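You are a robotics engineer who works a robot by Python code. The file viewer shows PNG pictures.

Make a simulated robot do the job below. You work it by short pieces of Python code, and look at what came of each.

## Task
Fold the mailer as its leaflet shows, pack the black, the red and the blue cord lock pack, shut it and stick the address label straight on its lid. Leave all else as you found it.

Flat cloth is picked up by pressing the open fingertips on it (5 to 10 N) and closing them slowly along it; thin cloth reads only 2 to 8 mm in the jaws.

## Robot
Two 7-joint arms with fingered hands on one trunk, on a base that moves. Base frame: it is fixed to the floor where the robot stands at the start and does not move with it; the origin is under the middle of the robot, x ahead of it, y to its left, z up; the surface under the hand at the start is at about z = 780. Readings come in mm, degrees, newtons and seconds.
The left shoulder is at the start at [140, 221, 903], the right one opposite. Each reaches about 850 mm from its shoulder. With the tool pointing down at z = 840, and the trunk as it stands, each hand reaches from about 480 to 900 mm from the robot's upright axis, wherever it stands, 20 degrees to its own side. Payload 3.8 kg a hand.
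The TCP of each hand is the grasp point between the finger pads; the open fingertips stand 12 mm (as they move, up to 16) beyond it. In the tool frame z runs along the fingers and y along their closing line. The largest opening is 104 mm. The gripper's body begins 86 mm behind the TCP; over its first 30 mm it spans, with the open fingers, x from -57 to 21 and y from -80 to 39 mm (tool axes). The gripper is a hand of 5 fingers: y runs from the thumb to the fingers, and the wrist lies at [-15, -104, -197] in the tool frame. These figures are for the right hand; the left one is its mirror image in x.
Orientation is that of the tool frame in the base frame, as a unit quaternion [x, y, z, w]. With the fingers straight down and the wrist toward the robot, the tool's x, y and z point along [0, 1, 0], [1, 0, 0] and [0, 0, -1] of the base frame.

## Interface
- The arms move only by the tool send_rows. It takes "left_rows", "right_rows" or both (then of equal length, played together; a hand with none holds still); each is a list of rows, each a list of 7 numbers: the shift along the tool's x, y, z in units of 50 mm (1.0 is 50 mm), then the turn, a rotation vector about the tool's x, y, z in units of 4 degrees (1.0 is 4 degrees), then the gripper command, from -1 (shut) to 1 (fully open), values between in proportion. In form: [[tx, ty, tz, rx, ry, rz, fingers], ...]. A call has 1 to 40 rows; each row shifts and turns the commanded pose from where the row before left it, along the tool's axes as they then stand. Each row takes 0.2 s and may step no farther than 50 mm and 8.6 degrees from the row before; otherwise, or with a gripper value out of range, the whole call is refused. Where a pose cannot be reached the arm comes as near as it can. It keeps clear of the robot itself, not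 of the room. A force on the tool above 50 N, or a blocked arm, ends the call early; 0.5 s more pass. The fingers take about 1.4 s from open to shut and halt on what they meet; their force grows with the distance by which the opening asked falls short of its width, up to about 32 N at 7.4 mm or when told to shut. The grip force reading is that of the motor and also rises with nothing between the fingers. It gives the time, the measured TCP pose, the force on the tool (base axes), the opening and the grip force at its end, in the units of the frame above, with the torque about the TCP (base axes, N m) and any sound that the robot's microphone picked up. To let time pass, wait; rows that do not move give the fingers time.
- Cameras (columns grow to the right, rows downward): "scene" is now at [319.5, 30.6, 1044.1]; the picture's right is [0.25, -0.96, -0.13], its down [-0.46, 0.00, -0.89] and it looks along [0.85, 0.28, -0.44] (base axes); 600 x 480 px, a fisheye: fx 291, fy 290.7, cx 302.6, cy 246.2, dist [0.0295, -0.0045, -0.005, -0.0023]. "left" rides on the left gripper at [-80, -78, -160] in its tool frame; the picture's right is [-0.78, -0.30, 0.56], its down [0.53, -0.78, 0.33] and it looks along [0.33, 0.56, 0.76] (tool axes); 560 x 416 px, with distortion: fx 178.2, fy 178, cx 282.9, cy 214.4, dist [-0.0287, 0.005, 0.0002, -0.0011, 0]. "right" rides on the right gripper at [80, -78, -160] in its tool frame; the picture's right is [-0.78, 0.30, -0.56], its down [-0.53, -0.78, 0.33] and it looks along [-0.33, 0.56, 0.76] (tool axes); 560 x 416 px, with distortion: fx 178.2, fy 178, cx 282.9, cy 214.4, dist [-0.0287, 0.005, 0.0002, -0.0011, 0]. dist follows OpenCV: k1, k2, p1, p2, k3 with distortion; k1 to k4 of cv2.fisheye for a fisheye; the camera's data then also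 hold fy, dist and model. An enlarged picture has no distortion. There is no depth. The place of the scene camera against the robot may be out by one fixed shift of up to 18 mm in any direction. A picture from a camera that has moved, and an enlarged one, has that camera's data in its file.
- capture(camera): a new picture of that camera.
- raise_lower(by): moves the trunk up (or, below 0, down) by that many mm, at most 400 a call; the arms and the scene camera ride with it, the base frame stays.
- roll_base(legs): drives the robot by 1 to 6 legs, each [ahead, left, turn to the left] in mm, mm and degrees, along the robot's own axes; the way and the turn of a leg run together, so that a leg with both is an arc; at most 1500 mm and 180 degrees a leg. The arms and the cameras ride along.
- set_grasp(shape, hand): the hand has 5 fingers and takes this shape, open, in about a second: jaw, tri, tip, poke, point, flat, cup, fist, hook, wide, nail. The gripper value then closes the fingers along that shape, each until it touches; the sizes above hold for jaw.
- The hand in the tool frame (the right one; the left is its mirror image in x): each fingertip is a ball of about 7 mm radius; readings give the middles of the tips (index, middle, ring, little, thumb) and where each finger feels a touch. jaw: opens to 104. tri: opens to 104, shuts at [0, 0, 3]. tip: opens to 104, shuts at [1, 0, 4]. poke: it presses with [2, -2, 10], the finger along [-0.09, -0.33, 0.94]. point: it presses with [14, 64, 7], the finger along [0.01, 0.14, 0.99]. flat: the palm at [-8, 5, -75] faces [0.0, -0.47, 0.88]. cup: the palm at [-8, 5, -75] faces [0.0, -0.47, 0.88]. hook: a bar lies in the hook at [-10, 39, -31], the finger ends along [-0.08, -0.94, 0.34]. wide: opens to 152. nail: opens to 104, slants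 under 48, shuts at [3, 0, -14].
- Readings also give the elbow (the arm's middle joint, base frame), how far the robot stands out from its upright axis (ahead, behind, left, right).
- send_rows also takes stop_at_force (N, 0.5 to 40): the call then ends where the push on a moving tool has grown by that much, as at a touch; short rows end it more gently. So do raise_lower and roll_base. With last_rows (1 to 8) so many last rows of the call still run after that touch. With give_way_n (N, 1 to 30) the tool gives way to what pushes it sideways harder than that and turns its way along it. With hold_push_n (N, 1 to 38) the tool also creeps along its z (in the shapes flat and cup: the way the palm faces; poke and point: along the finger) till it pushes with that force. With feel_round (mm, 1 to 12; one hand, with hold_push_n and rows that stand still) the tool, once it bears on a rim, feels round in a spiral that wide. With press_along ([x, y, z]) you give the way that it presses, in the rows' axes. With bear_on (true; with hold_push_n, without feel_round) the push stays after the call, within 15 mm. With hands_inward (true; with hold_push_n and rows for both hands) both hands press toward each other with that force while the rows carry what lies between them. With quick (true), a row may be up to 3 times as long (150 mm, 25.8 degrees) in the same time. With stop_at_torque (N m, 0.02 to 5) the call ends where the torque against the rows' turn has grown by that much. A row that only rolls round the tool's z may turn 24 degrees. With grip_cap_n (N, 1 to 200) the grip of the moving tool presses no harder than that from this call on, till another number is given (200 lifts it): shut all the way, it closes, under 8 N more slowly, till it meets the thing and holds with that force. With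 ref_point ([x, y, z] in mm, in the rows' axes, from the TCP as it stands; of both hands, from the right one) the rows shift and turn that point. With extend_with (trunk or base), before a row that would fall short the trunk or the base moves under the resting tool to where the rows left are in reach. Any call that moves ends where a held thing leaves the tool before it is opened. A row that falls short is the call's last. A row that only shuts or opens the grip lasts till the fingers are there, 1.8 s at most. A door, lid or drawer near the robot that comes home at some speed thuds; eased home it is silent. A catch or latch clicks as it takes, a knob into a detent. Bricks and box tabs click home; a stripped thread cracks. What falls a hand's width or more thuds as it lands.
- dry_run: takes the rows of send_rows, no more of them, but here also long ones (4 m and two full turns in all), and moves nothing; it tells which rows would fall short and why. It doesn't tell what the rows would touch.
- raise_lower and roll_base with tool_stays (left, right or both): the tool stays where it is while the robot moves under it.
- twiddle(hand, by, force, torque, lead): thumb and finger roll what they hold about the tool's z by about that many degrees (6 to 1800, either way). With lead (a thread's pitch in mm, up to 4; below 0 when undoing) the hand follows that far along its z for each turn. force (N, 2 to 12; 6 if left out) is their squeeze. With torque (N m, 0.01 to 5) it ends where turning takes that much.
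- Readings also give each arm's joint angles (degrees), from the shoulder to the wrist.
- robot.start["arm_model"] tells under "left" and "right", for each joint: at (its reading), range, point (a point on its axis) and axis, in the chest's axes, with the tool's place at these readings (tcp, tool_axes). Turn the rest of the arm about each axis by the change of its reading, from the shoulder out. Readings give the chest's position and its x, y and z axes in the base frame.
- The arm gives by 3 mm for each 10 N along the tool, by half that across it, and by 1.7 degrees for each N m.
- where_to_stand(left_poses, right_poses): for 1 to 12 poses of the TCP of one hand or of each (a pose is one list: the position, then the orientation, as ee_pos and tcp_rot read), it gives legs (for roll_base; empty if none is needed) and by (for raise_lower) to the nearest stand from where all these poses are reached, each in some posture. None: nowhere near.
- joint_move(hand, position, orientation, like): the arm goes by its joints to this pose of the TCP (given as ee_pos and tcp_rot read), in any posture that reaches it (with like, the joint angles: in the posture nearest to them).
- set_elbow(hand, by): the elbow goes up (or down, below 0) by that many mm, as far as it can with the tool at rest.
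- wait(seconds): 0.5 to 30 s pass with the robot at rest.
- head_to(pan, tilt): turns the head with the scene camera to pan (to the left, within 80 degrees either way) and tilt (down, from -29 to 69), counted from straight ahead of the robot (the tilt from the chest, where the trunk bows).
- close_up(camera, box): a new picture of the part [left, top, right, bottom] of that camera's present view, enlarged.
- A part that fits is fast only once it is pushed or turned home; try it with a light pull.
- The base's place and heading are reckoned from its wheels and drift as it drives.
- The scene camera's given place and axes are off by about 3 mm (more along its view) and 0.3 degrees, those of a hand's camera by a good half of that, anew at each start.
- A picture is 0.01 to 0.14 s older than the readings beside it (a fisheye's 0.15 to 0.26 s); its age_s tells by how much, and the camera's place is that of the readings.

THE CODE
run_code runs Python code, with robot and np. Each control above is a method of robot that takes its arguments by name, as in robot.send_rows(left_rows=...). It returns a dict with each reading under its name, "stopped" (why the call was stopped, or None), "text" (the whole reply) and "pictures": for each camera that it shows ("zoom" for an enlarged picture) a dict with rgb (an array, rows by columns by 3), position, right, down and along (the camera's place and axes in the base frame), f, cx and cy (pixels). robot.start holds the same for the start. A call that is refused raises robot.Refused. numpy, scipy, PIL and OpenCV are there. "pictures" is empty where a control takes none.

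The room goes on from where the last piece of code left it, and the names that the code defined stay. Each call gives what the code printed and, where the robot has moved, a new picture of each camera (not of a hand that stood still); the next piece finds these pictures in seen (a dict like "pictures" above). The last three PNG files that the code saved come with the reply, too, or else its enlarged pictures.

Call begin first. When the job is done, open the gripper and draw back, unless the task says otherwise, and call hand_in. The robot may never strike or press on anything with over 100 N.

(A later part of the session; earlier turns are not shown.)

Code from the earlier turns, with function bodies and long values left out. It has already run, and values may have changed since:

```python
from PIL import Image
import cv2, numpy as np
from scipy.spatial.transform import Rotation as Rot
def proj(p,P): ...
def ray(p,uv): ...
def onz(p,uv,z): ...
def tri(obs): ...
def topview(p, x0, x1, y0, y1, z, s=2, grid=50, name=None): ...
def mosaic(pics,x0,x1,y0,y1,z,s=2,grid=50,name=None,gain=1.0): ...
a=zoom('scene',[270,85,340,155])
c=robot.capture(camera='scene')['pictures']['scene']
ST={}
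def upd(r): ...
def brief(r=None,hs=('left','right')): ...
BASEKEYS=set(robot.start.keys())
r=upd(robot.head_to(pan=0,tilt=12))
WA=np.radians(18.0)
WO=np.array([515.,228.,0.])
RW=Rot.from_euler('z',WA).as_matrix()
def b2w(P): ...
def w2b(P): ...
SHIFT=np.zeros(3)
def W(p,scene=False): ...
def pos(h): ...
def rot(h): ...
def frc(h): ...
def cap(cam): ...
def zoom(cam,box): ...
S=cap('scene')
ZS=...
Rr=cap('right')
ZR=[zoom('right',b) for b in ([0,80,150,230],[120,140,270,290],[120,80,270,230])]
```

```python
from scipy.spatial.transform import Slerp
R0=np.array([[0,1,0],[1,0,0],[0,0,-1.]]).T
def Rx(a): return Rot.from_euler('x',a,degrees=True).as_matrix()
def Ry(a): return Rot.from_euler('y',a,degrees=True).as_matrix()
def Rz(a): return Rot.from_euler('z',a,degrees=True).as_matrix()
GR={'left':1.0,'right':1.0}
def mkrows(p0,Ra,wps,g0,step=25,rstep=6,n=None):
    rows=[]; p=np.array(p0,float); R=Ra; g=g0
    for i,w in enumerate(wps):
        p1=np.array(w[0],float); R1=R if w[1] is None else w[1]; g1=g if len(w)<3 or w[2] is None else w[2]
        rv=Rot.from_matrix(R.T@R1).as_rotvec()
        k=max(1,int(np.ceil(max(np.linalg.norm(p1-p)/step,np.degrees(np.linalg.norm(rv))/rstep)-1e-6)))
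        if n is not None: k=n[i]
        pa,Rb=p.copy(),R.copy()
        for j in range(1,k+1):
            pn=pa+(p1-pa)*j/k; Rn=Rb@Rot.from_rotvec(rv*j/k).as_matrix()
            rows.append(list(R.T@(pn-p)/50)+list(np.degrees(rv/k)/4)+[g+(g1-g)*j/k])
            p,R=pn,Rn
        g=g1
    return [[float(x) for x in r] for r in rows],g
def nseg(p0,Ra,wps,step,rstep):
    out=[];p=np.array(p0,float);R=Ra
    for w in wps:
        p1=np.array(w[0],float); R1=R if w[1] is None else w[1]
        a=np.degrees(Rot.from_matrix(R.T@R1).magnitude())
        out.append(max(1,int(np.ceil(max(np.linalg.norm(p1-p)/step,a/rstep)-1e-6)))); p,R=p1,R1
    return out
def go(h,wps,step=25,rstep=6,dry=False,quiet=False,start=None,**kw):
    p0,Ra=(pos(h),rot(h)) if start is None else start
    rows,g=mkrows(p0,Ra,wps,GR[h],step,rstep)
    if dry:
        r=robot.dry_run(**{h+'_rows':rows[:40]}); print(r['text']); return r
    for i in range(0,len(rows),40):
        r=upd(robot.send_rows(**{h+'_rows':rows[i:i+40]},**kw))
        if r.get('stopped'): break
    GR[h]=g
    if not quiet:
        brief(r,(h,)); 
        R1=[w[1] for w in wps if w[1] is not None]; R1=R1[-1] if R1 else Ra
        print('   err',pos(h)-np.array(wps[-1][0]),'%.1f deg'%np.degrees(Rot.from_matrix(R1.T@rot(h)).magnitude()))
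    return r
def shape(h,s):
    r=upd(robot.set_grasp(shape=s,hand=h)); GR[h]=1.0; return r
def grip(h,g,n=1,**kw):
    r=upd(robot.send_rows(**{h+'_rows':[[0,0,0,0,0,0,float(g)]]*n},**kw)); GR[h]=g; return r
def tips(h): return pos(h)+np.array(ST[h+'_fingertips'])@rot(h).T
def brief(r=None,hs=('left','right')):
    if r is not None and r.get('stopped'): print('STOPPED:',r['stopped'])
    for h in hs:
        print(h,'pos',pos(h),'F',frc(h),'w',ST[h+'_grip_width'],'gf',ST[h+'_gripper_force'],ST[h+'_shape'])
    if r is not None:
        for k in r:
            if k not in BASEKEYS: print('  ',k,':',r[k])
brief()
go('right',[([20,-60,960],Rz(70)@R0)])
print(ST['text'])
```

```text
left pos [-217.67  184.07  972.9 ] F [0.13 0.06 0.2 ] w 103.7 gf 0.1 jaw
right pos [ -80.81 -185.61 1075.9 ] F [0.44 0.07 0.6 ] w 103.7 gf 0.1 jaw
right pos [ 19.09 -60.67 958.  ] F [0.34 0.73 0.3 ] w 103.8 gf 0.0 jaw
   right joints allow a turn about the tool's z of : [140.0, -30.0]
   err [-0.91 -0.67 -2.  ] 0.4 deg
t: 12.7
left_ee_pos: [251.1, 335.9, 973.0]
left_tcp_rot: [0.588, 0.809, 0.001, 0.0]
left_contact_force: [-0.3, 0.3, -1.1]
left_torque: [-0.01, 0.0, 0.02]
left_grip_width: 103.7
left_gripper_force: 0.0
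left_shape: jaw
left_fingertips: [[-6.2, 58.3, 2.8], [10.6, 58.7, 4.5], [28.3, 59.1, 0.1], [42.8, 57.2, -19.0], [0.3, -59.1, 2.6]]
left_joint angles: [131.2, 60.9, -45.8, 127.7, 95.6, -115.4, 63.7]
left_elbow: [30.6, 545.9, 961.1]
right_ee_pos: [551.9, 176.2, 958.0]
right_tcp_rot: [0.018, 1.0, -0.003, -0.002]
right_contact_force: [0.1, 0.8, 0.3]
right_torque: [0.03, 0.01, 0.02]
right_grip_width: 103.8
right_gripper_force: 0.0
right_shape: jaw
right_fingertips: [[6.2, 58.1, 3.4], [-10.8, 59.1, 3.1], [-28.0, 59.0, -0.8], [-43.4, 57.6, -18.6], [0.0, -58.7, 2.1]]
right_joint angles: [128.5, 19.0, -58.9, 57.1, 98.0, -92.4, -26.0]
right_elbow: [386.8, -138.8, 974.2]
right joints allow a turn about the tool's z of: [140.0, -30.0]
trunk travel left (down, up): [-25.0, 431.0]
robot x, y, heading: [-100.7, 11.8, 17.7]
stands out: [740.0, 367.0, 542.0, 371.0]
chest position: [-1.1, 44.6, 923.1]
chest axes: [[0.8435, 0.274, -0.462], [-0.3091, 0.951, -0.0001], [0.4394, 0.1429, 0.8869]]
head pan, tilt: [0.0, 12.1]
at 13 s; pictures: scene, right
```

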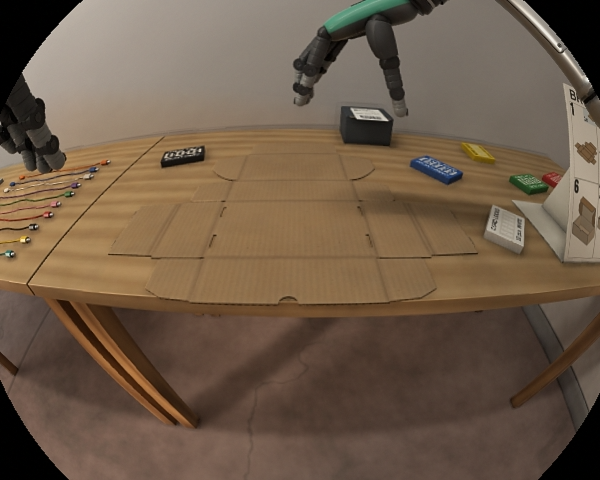

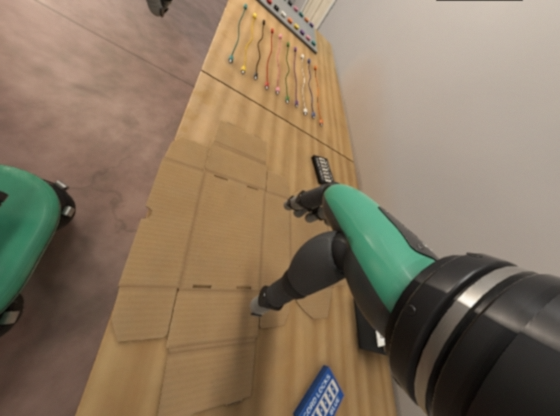

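```python
go('right',[([20,0,900],Rz(85)@R0)])
upd(robot.head_to(pan=0,tilt=0))
ims=[]
def shot(lbl):
    z=zoom('scene',[230,50,460,280]); im=cv2.resize(z['rgb'],(420,420)); im=np.clip(im*1.5,0,255).astype(np.uint8)
    cv2.putText(im,lbl,(5,20),0,0.7,(0,255,255),2); ims.append(im); print(lbl,ST['right_fingertips'],ST['right_grip_width'])
for s,gs in [('jaw',[-1]),('nail',[1,-0.2,-0.6,-1]),('poke',[1]),('point',[1]),('flat',[1]),('wide',[1]),('hook',[1]),('tip',[1,-1])]:
    shape('right',s)
    for g in gs:
        if g!=1: grip('right',g); grip('right',g,2)
        shot(s+str(g))
Image.fromarray(np.vstack([np.hstack(ims[i:i+4]) for i in (0,4,8)])).save('shapes.png')
```

```text
right pos [ 23.58   1.7  901.2 ] F [0.12 0.38 0.6 ] w 103.8 gf 0.0 jaw
   right joints allow a turn about the tool's z of : [150.0, -10.0]
   err [3.58 1.7  1.2 ] 0.6 deg
jaw-1 [[6.9, 1.8, 4.0], [-13.5, 0.6, 2.1], [-26.3, 3.1, 0.4], [-42.6, 5.9, -12.1], [-2.4, 3.1, -0.7]] 0.1
nail1 [[1.3, 57.2, 3.1], [-9.5, -3.9, -46.4], [-24.8, -7.2, -53.7], [-35.3, -9.2, -58.4], [-0.5, -52.5, 4.1]] 97.8
nail-0.2 [[2.8, 28.6, -13.6], [-9.1, -5.0, -47.9], [-25.5, -7.0, -55.2], [-36.8, -8.2, -60.8], [0.9, -28.9, -16.0]] 40.8
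nail-0.6 [[3.7, 18.0, -14.3], [-9.2, -3.7, -47.1], [-24.9, -6.5, -54.7], [-35.9, -8.5, -61.7], [2.7, -18.1, -15.0]] 20.6
nail-1 [[5.4, 3.0, -14.1], [-9.4, -4.1, -55.6], [-24.5, -6.6, -63.1], [-35.8, -6.6, -69.3], [2.8, -5.5, -15.2]] 0.0
poke1 [[2.0, 5.0, 4.5], [-9.7, -2.5, -44.6], [-25.0, -6.7, -52.0], [-38.2, -9.2, -57.1], [11.5, 1.8, -39.0]] 0.0
point1 [[14.0, 63.2, -0.2], [-10.7, -8.4, -54.9], [-24.2, -9.0, -59.1], [-38.2, -11.1, -61.8], [18.8, 32.7, -27.3]] 0.0
flat1 [[11.7, 93.2, -21.1], [-11.7, 98.3, -11.7], [-32.0, 89.5, -16.1], [-55.5, 67.8, -28.4], [42.8, 55.9, -47.1]] 95.9
wide1 [[6.2, 83.2, -15.6], [-11.1, 83.9, -13.9], [-27.8, 84.3, -17.1], [-46.9, 76.8, -37.0], [10.9, -74.3, -8.0]] 127.5
hook1 [[7.6, 35.8, -15.3], [-10.2, 40.3, -8.3], [-29.5, 33.7, -14.1], [-48.4, 23.4, -29.5], [49.1, 49.1, -41.9]] 40.3
tip1 [[-0.3, 58.9, 2.9], [-9.4, -3.5, -44.8], [-25.6, -5.9, -51.3], [-38.5, -6.7, -57.8], [4.7, -54.4, 2.6]] 100.0
tip-1 [[5.3, -19.3, -7.0], [-9.9, -1.7, -53.3], [-25.3, -6.4, -61.1], [-36.0, -6.8, -68.5], [-7.3, 8.9, -4.3]] 0.0
at 41 s; pictures: scene, right, shapes.png
```

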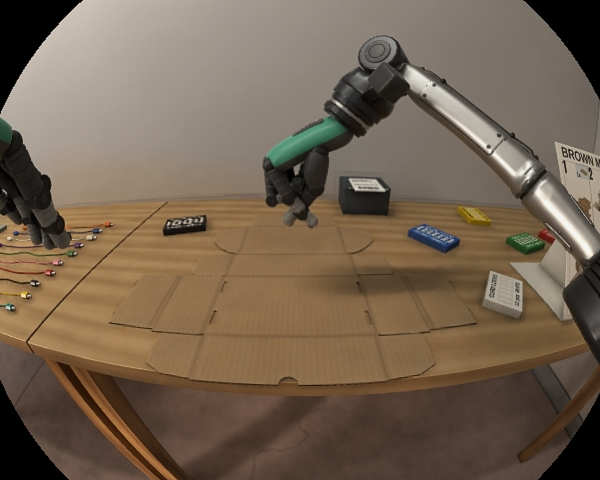

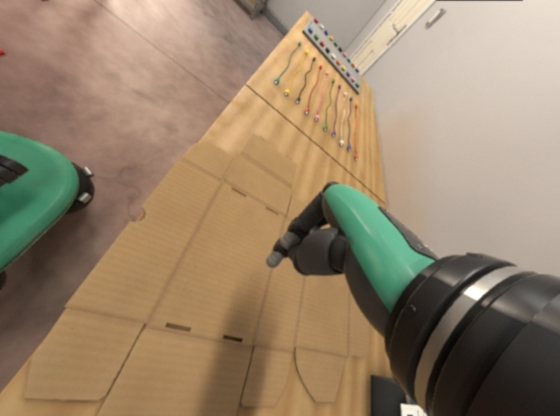

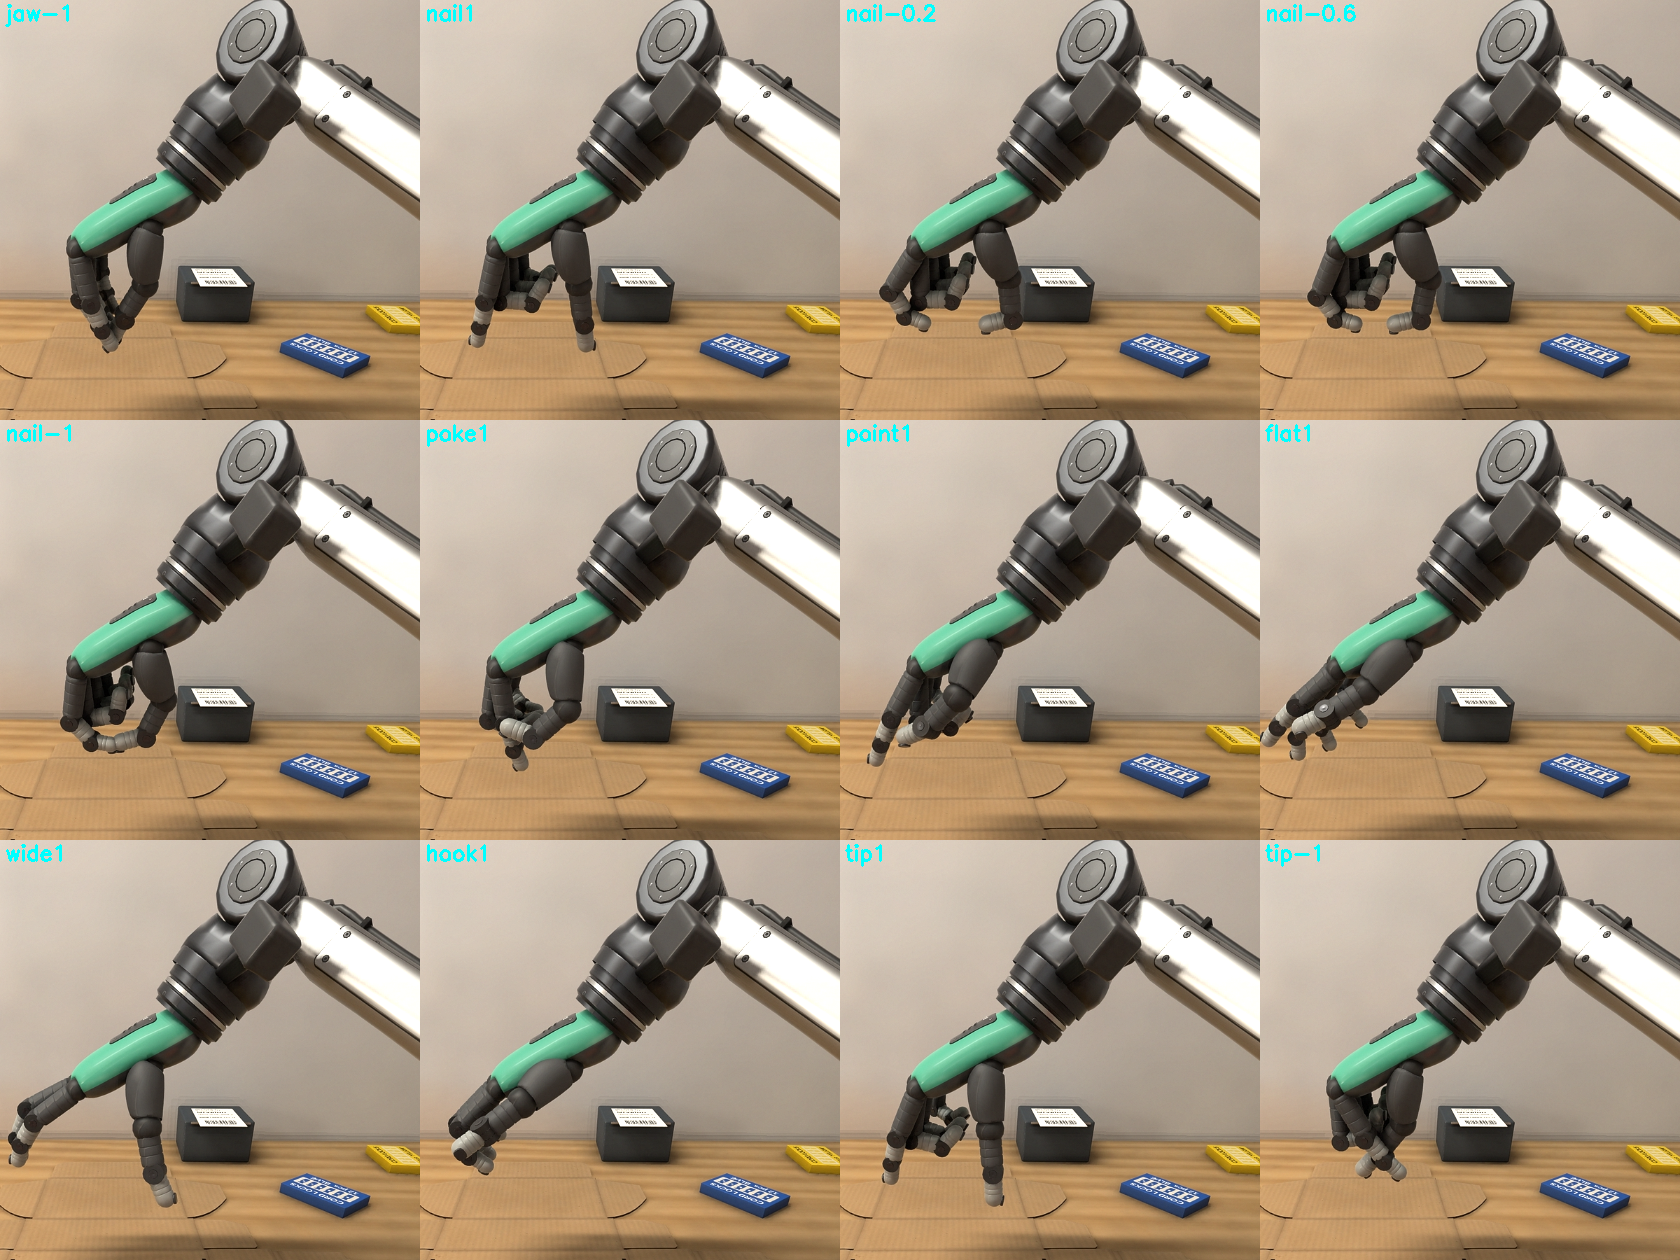

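```python
shape('right','nail'); grip('right',-0.2); r=grip('right',-0.2,3)
print(ST['right_fingertips'],ST['right_grip_width'])
go('right',[([-80,0,960],Rz(90)@R0)])
S=cap('scene'); T=tips('right'); uv=proj(S,T); print(T,uv)
c=(uv[0]+uv[4])/2
z=zoom('scene',[c[0]-50,c[1]-70,c[0]+50,c[1]+30])
im=np.clip(z['rgb']*1.6,0,255).astype(np.uint8)
for u in proj(z,T): cv2.drawMarker(im,(int(u[0]),int(u[1])),(255,0,0),0,9,1)
Image.fromarray(im).save('a.png')
```

```text
[[0.8, 28.5, -15.0], [-9.0, -3.9, -47.5], [-24.3, -7.0, -54.8], [-37.3, -7.4, -62.8], [1.1, -28.1, -15.2]] 41.6
right pos [-80.65   0.65 961.2 ] F [ 0.35 -0.53 -0.8 ] w 41.6 gf 0.0 nail
   right joints allow a turn about the tool's z of : [160.0, -40.0]
   err [-0.65  0.65  1.2 ] 0.4 deg
[[ -81.66   29.1   976.29]
 [ -71.84   -3.36 1008.73]
 [ -56.56   -6.4  1016.09]
 [ -44.68   -7.76 1022.54]
 [ -81.67  -27.5   976.3 ]] [[252.49 180.15]
 [289.59 141.01]
 [293.56 131.04]
 [295.33 123.25]
 [317.52 179.6 ]]
at 48 s; pictures: scene, right, a.png
```

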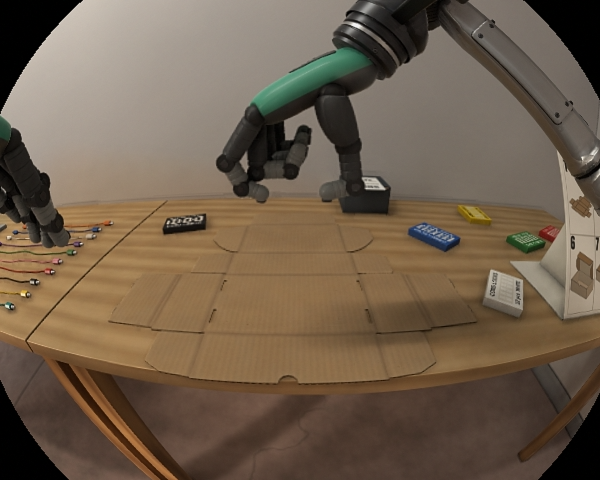

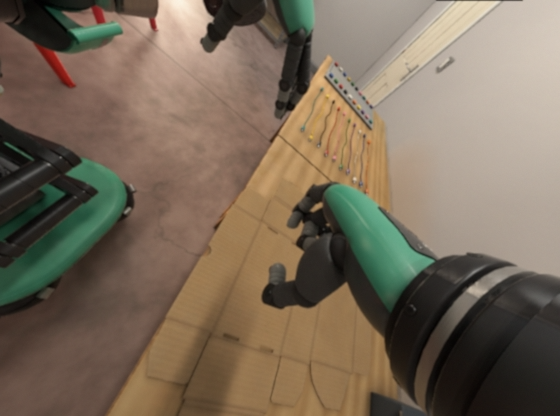

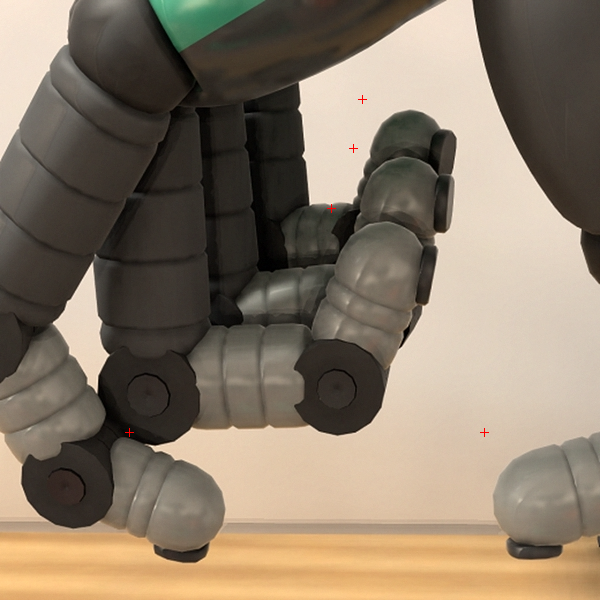

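```python
shape('right','poke')
def probe(h,d,dist,f=2,step=2):
    d=np.array(d,float); d/=np.linalg.norm(d)
    r=go(h,[(pos(h)+d*dist,None)],step=step,stop_at_force=f,quiet=True)
    r2=upd(robot.wait(seconds=0.5))
    print('probe',r.get('stopped'),'pos',pos(h),'F',frc(h),'tip',tips(h)[0]); return r
go('right',[([20,-40,900],Rz(40)@R0),([20,-40,815],None)])
probe('right',[0,0,-1],35)
print(ST['text'])
```

```text
right pos [ 18.15 -41.86 814.3 ] F [-0.44  0.25 -0.8 ] w 0.0 gf 0.1 poke
   right joints allow a turn about the tool's z of : [130.0, -80.0]
   err [-1.85 -1.86 -0.7 ] 0.5 deg
probe stopped in row 13 (right hand): the force on the tool changed by as much as was asked; the commanded pose now lies on the row's line, as far along as the tool got pos [ 17.95 -44.11 794.3 ] F [-0.58  0.82  1.2 ] tip [ 15.85 -42.99 791.5 ]
t: 56.6
left_ee_pos: [250.6, 337.1, 973.2]
left_tcp_rot: [0.588, 0.809, 0.001, 0.0]
left_contact_force: [0.2, 0.2, 0.8]
left_mean force: [0.1, 0.32, -0.3]
left_torque: [0.02, -0.02, -0.04]
left_grip_width: 103.7
left_gripper_force: 0.1
left_shape: jaw
left_fingertips: [[-6.2, 58.3, 2.8], [10.6, 58.7, 4.5], [28.3, 59.1, 0.1], [42.8, 57.2, -19.0], [0.3, -59.1, 2.6]]
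left_joint angles: [131.4, 60.8, -45.8, 127.6, 95.6, -115.5, 63.7]
left_elbow: [32.4, 545.9, 963.7]
right_ee_pos: [545.7, 191.6, 794.3]
right_tcp_rot: [0.279, 0.96, -0.001, 0.0]
right_contact_force: [-0.8, 0.6, 1.2]
right_mean force: [-0.54, -0.24, 1.17]
right_torque: [0.0, 0.02, -0.01]
right_grip_width: 0.0
right_gripper_force: 0.0
right_shape: poke
right_fingertips: [[2.2, -0.9, 2.8], [-8.6, -2.9, -47.0], [-25.1, -6.9, -55.5], [-36.9, -9.2, -61.1], [6.3, -4.2, -40.7]]
right_touch: [[4.8, 2.8, 9.8], -, -, -, -]
right_joint angles: [113.4, 32.0, -70.1, 89.7, 75.7, -72.2, 16.8]
right_elbow: [390.0, -198.8, 892.6]
trunk travel left (down, up): [-25.0, 431.0]
robot x, y, heading: [-100.7, 11.8, 17.7]
stands out: [728.0, 367.0, 542.0, 428.0]
chest position: [-2.3, 45.1, 922.5]
chest axes: [[0.8428, 0.2739, -0.4632], [-0.3091, 0.951, 0.0], [0.4405, 0.1432, 0.8862]]
head pan, tilt: [0.0, 0.0]
at 57 s; pictures: scene, right
```

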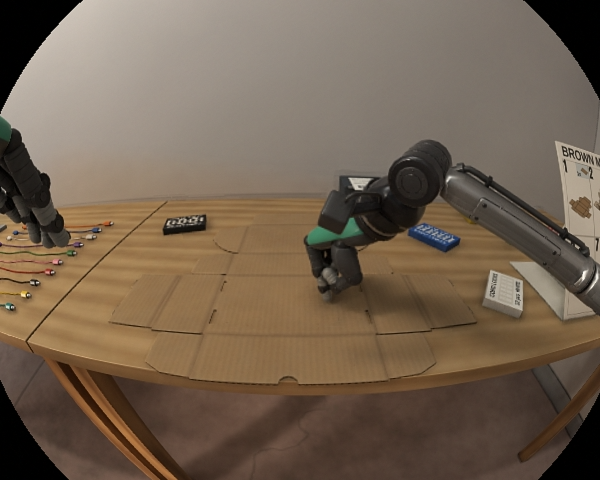

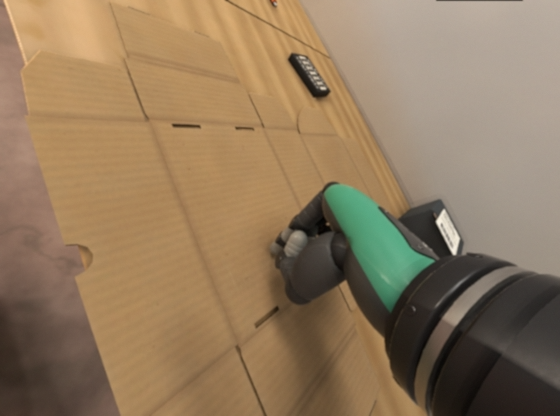

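```python
RA=cap('right')
go('right',[([20,-44,840],None),([140,-215,840],Rz(20)@R0),([140,-215,805],None)],quiet=True)
probe('right',[0,0,-1],25); print(ST['right_touch'] if 'right_touch' in ST else None)
go('right',[([140,-215,900],None),([-20,-200,960],Rz(30)@R0)])
upd(robot.head_to(pan=0,tilt=12))
RB=cap('right')
mosaic([RA],-150,120,-140,200,784,s=3,name='a.png',gain=1.3);
def zoomat(cam,P,half):
    p=cap(cam); uv=proj(p,np.array(P,float)); H,Wd=p['rgb'].shape[:2]
    c=np.clip(uv,[half,half],[Wd-half,H-half])
    return zoom(cam,[c[0]-half,c[1]-half,c[0]+half,c[1]+half])
ZB=zoomat('right',[0,0,784],85)
mosaic([RB,ZB],-150,120,-140,200,784,s=3,name='b.png',gain=1.3);
```

```text
probe stopped in row 9 (right hand): the force on the tool changed by as much as was asked; the commanded pose now lies on the row's line, as far along as the tool got pos [ 141.24 -213.81  790.7 ] F [ 0.44 -0.25  2.3 ] tip [ 140.69 -212.63  787.4 ]
[[4.3, 3.2, 11.0], None, None, None, None]
right pos [ -21.53 -200.25  962.6 ] F [-0.98 -0.1  -1.1 ] w 0.0 gf 0.0 poke
   right joints allow a turn about the tool's z of : [130.0, -80.0]
   err [-1.53 -0.25  2.6 ] 0.3 deg
at 67 s; pictures: scene, right, a.png, b.png
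```

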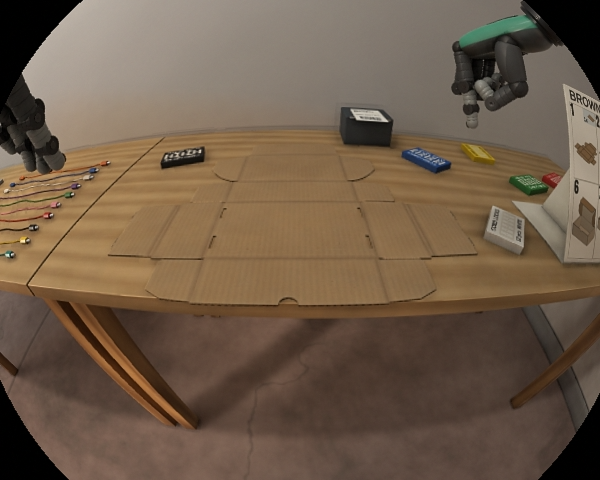

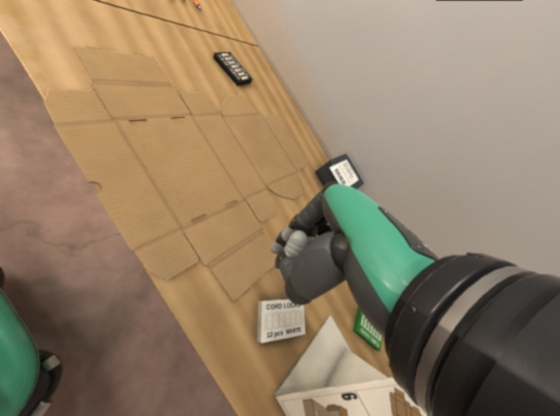

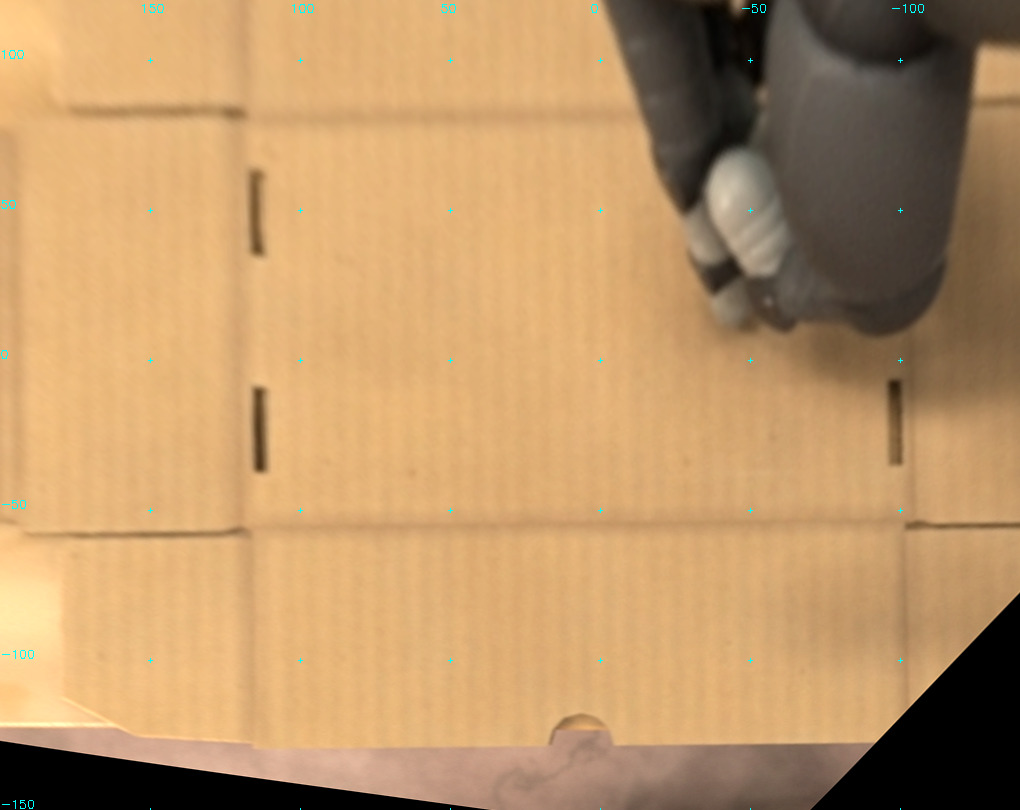

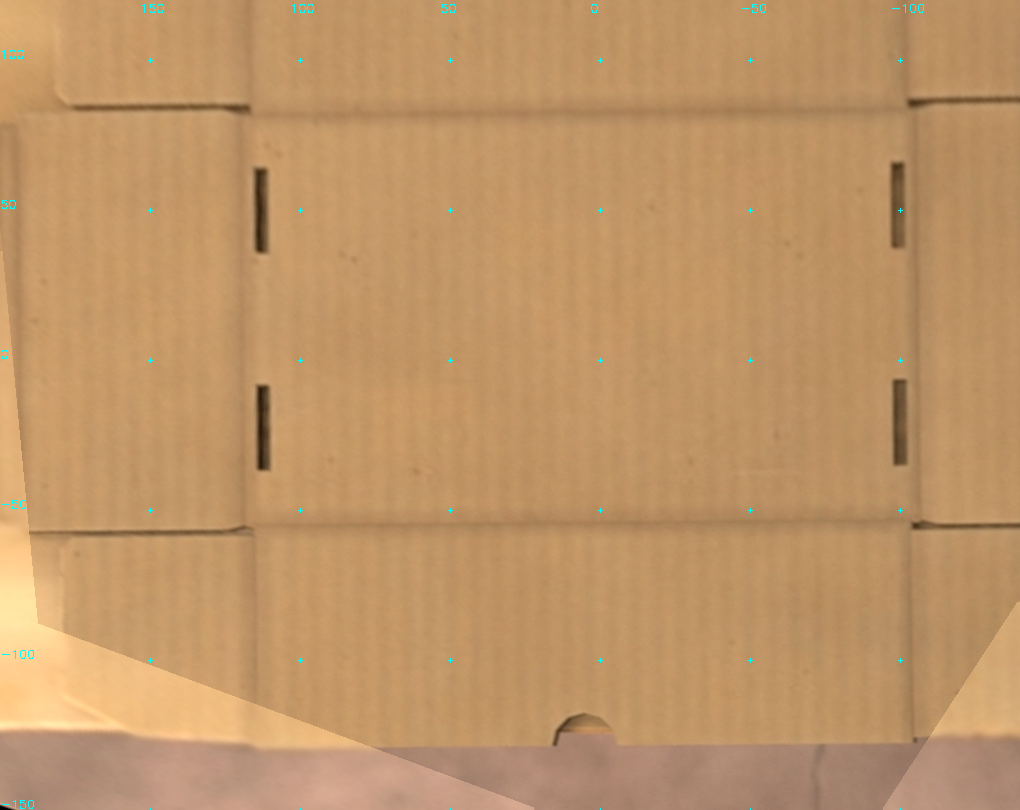

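```python
S_old=S_tmp=None
SHIFT=np.zeros(3)
S1=cap('scene'); Z1=zoomat('scene',[0,0,784],95)
im=mosaic([S1,Z1],-150,120,-140,200,784,s=3,name='a.png',gain=1.3);
a=mosaic([ZS[4],ZS[1]],100,420,-420,-100,780,s=2,gain=1.3)
Z2=zoomat('scene',[250,-280,784],60)
b=mosaic([S1,Z2],100,420,-420,-100,780,s=2,gain=1.3)
Image.fromarray(np.hstack([a,b])).save('b.png')
Image.fromarray(Z2['rgb']).save('c.png')
```

```text
at 67 s; pictures: a.png, b.png, c.png
```

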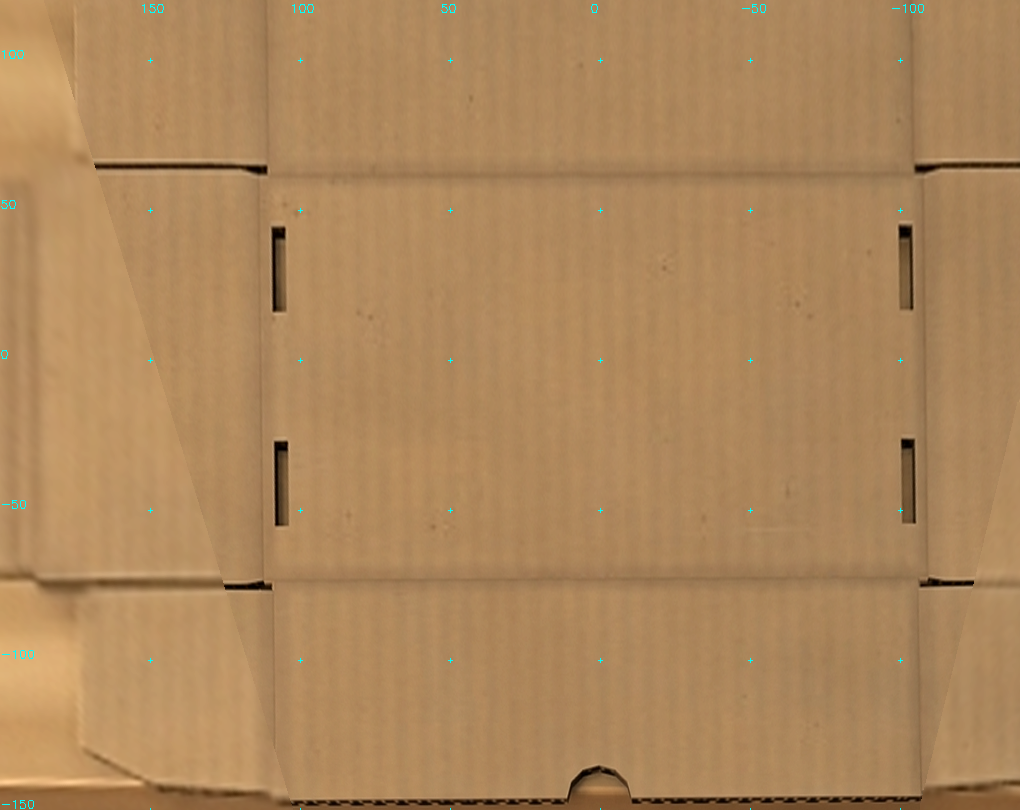

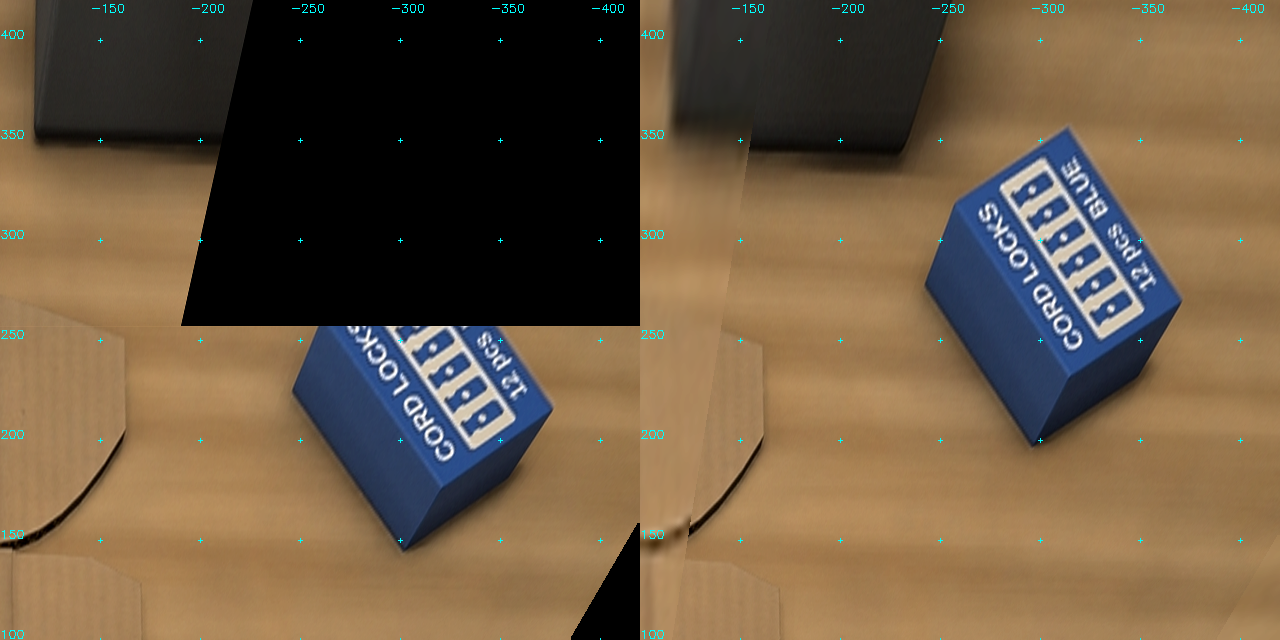

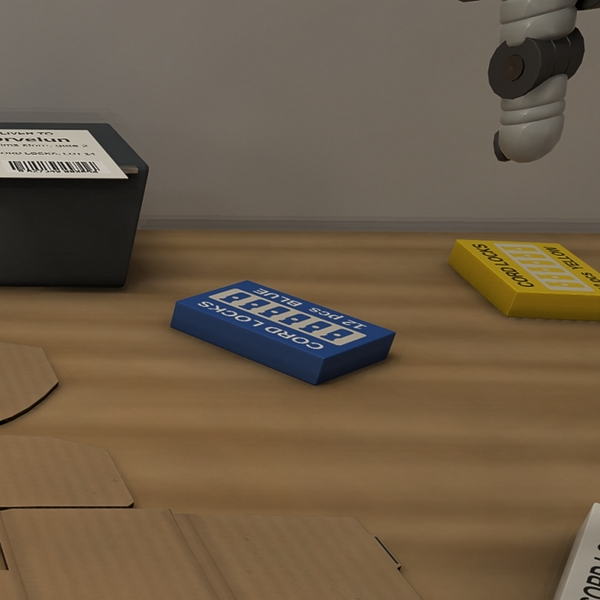

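```python
SHIFT=np.array([14.6,5.3,3.9])
WO=w2b([14.5,7,0]); WA=np.radians(18.4); RW=Rot.from_euler('z',WA).as_matrix()
r=upd(robot.raise_lower(by=170)); print(r['text'])
upd(robot.head_to(pan=0,tilt=25))
S=cap('scene'); print(S['position'])
mosaic([S],-200,520,-850,500,780,s=1,grid=100,name='top.png',gain=1.3);
```

```text
t: 69.8
left_ee_pos: [253.4, 337.6, 1142.7]
left_tcp_rot: [0.588, 0.809, -0.001, -0.001]
left_contact_force: [-0.5, 0.7, 0.2]
left_torque: [-0.03, 0.0, 0.02]
left_grip_width: 103.7
left_gripper_force: 0.1
left_shape: jaw
left_fingertips: [[-6.2, 58.3, 2.8], [10.6, 58.7, 4.5], [28.3, 59.1, 0.1], [42.8, 57.2, -19.0], [0.3, -59.1, 2.6]]
left_joint angles: [95.0, 53.8, -39.0, 122.4, 76.8, -114.2, 55.0]
left_elbow: [1.2, 513.2, 1118.2]
right_ee_pos: [559.3, 30.0, 1130.8]
right_tcp_rot: [0.359, 0.933, 0.001, -0.001]
right_contact_force: [-0.2, -1.3, 1.0]
right_torque: [0.09, 0.06, 0.01]
right_grip_width: 0.0
right_gripper_force: 0.0
right_shape: poke
right_fingertips: [[1.3, -0.1, 3.3], [-8.6, -2.9, -47.0], [-25.1, -6.9, -55.5], [-36.9, -9.2, -61.1], [6.3, -4.2, -40.7]]
right_joint angles: [95.0, 30.8, -39.3, 73.0, 66.2, -96.3, 0.5]
right_elbow: [317.7, -225.8, 1112.9]
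trunk travel left (down, up): [-195.0, 261.0]
robot x, y, heading: [-100.5, 11.9, 17.7]
stands out: [686.0, 367.0, 524.0, 432.0]
chest position: [-78.9, 20.6, 1120.8]
chest axes: [[0.9355, 0.304, -0.18], [-0.3091, 0.951, 0.0], [0.1712, 0.0556, 0.9837]]
head pan, tilt: [0.0, 11.9]
[-465.37  -13.13 1257.9 ]
at 71 s; pictures: scene, right, left, top.png
```

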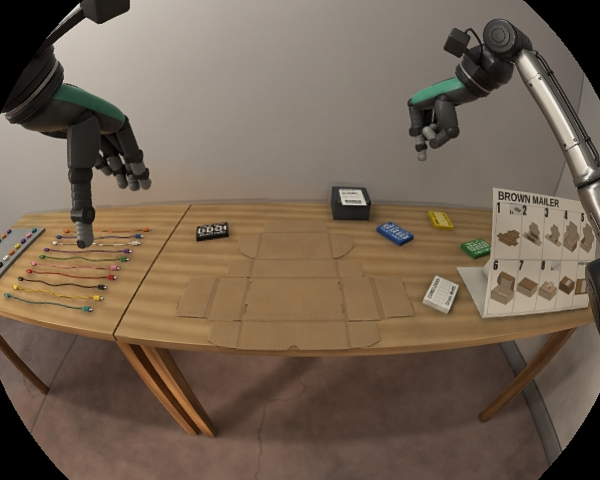

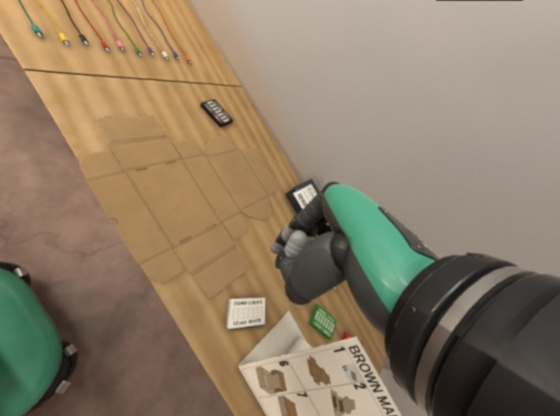

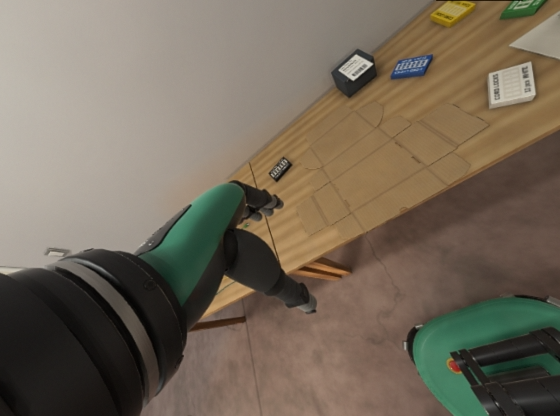

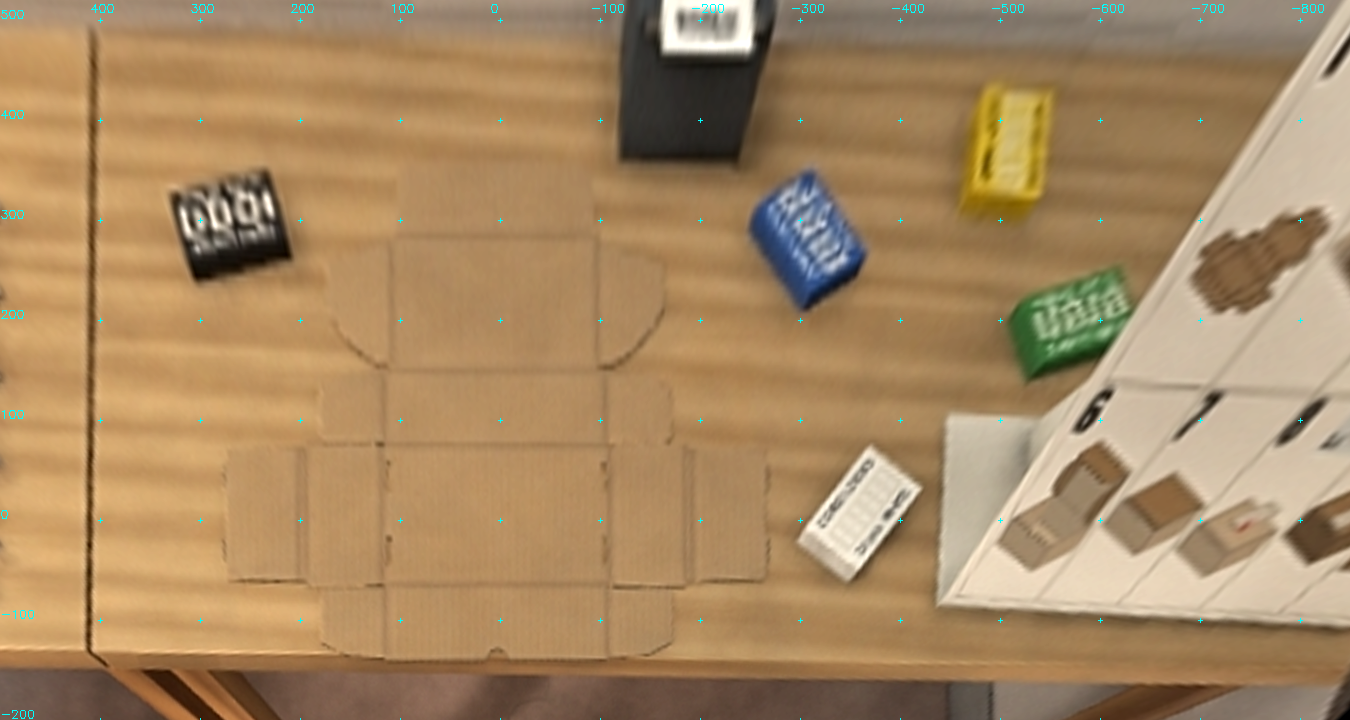

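```python
upd(robot.roll_base(legs=[[90,10,0.4]])); print(ST['robot x, y, heading'])
shape('left','poke')
OBS=[]
SLOT=np.array([[36,106,783.7],[36,-106,783.7],[-36,106,783.7],[-36,-106,783.7]])
def rawzoomat(cam,P,half):
    p=cap(cam); uv=proj(p,np.array(P,float)); H,Wd=p['rgb'].shape[:2]
    if not(5<uv[0]<Wd-5 and 5<uv[1]<H-5): return None
    c=np.clip(uv,[half,half],[Wd-half,H-half])
    return p,W(robot.close_up(camera=cam,box=[int(c[0]-half),int(c[1]-half),int(c[0]+half),int(c[1]+half)])['pictures']['zoom'],cam=='scene')
PATCH=[]
def collect(cam):
    for i,s in enumerate(SLOT):
        o=rawzoomat(cam,s,40)
        if o is None: continue
        p,z=o
        im=topview(z,s[0]-30,s[0]+30,s[1]-20,s[1]+20,783.7,s=4,grid=0)
        g=cv2.GaussianBlur(im.astype(np.float32).mean(-1),(0,0),1); bg=np.median(g)
        n,lab,st,ce=cv2.connectedComponentsWithStats((g<0.8*bg).astype(np.uint8))
        ok=[k for k in range(1,n) if 100<st[k,3]<130 and 10<st[k,2]<32]
        im=im.copy()
        if len(ok)==1:
            k=ok[0]; c=ce[k]; P=np.array([s[0]+30-c[1]/4,s[1]+20-c[0]/4,783.7])
            d=P-z['position']; d/=np.linalg.norm(d)
            Rc=np.array([p['right'],p['down'],p['along']]).T
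            OBS.append(dict(cam=cam,i=i,o=p['position']-(Rz(ST['robot x, y, heading'][2]-np.degrees(WA))@SHIFT if cam=='scene' else 0),Rc=Rc,d=Rc.T@d,P=P))
            cv2.drawMarker(im,(int(c[0]),int(c[1])),(255,0,0),0,9,1); print(cam,i,P-s)
        PATCH.append(im)
for pt in [(0,30),(35,45),(-35,20),(0,60)]:
    upd(robot.head_to(pan=pt[0],tilt=pt[1])); collect('scene')
upd(robot.head_to(pan=0,tilt=35))
go('right',[([-30,-200,950],Rz(0)@R0)]); collect('right')
go('left',[([-30,200,950],Rz(0)@R0)]); collect('left')
n=len(PATCH); Image.fromarray(np.vstack([np.hstack((PATCH+[PATCH[0]*0]*8)[i:i+8]) for i in range(0,n,8)])).save('a.png')
```

```text
[-19.4, 51.4, 18.4]
scene 0 [0.55 3.04 0.  ]
scene 1 [0.75 1.87 0.  ]
scene 2 [0.09 2.85 0.  ]
scene 3 [-0.05  1.39  0.  ]
scene 0 [-0.52  0.98  0.  ]
scene 1 [-0.74  0.06  0.  ]
scene 2 [-0.93  0.34  0.  ]
scene 3 [-0.83 -0.19  0.  ]
scene 0 [3.02 4.86 0.  ]
scene 1 [3.33 3.   0.  ]
scene 2 [2.07 4.41 0.  ]
scene 3 [2.3  2.63 0.  ]
scene 0 [2.85 2.79 0.  ]
scene 1 [1.68 0.85 0.  ]
scene 2 [1.82 2.49 0.  ]
scene 3 [1.11 0.65 0.  ]
right pos [ -31.89 -200.31  950.9 ] F [1.14 0.57 0.6 ] w 0.0 gf 0.1 poke
   right joints allow a turn about the tool's z of : [140.0, -200.0]
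   err [-1.89 -0.31  0.9 ] 0.4 deg
right 0 [-1.35  2.54  0.  ]
right 1 [-0.67  2.09  0.  ]
right 2 [-1.81  2.41  0.  ]
right 3 [-1.34  1.98  0.  ]
left pos [-30.42 197.56 950.8 ] F [ 0.73 -0.03  0.5 ] w 0.0 gf 0.1 poke
   left joints allow a turn about the tool's z of : [190.0, -150.0]
   err [-0.42 -2.44  0.8 ] 0.2 deg
left 0 [-0.54  2.97  0.  ]
left 1 [1.15 1.78 0.  ]
left 2 [0.22 2.75 0.  ]
left 3 [0.42 1.75 0.  ]
at 86 s; pictures: scene, right, left, a.png
```

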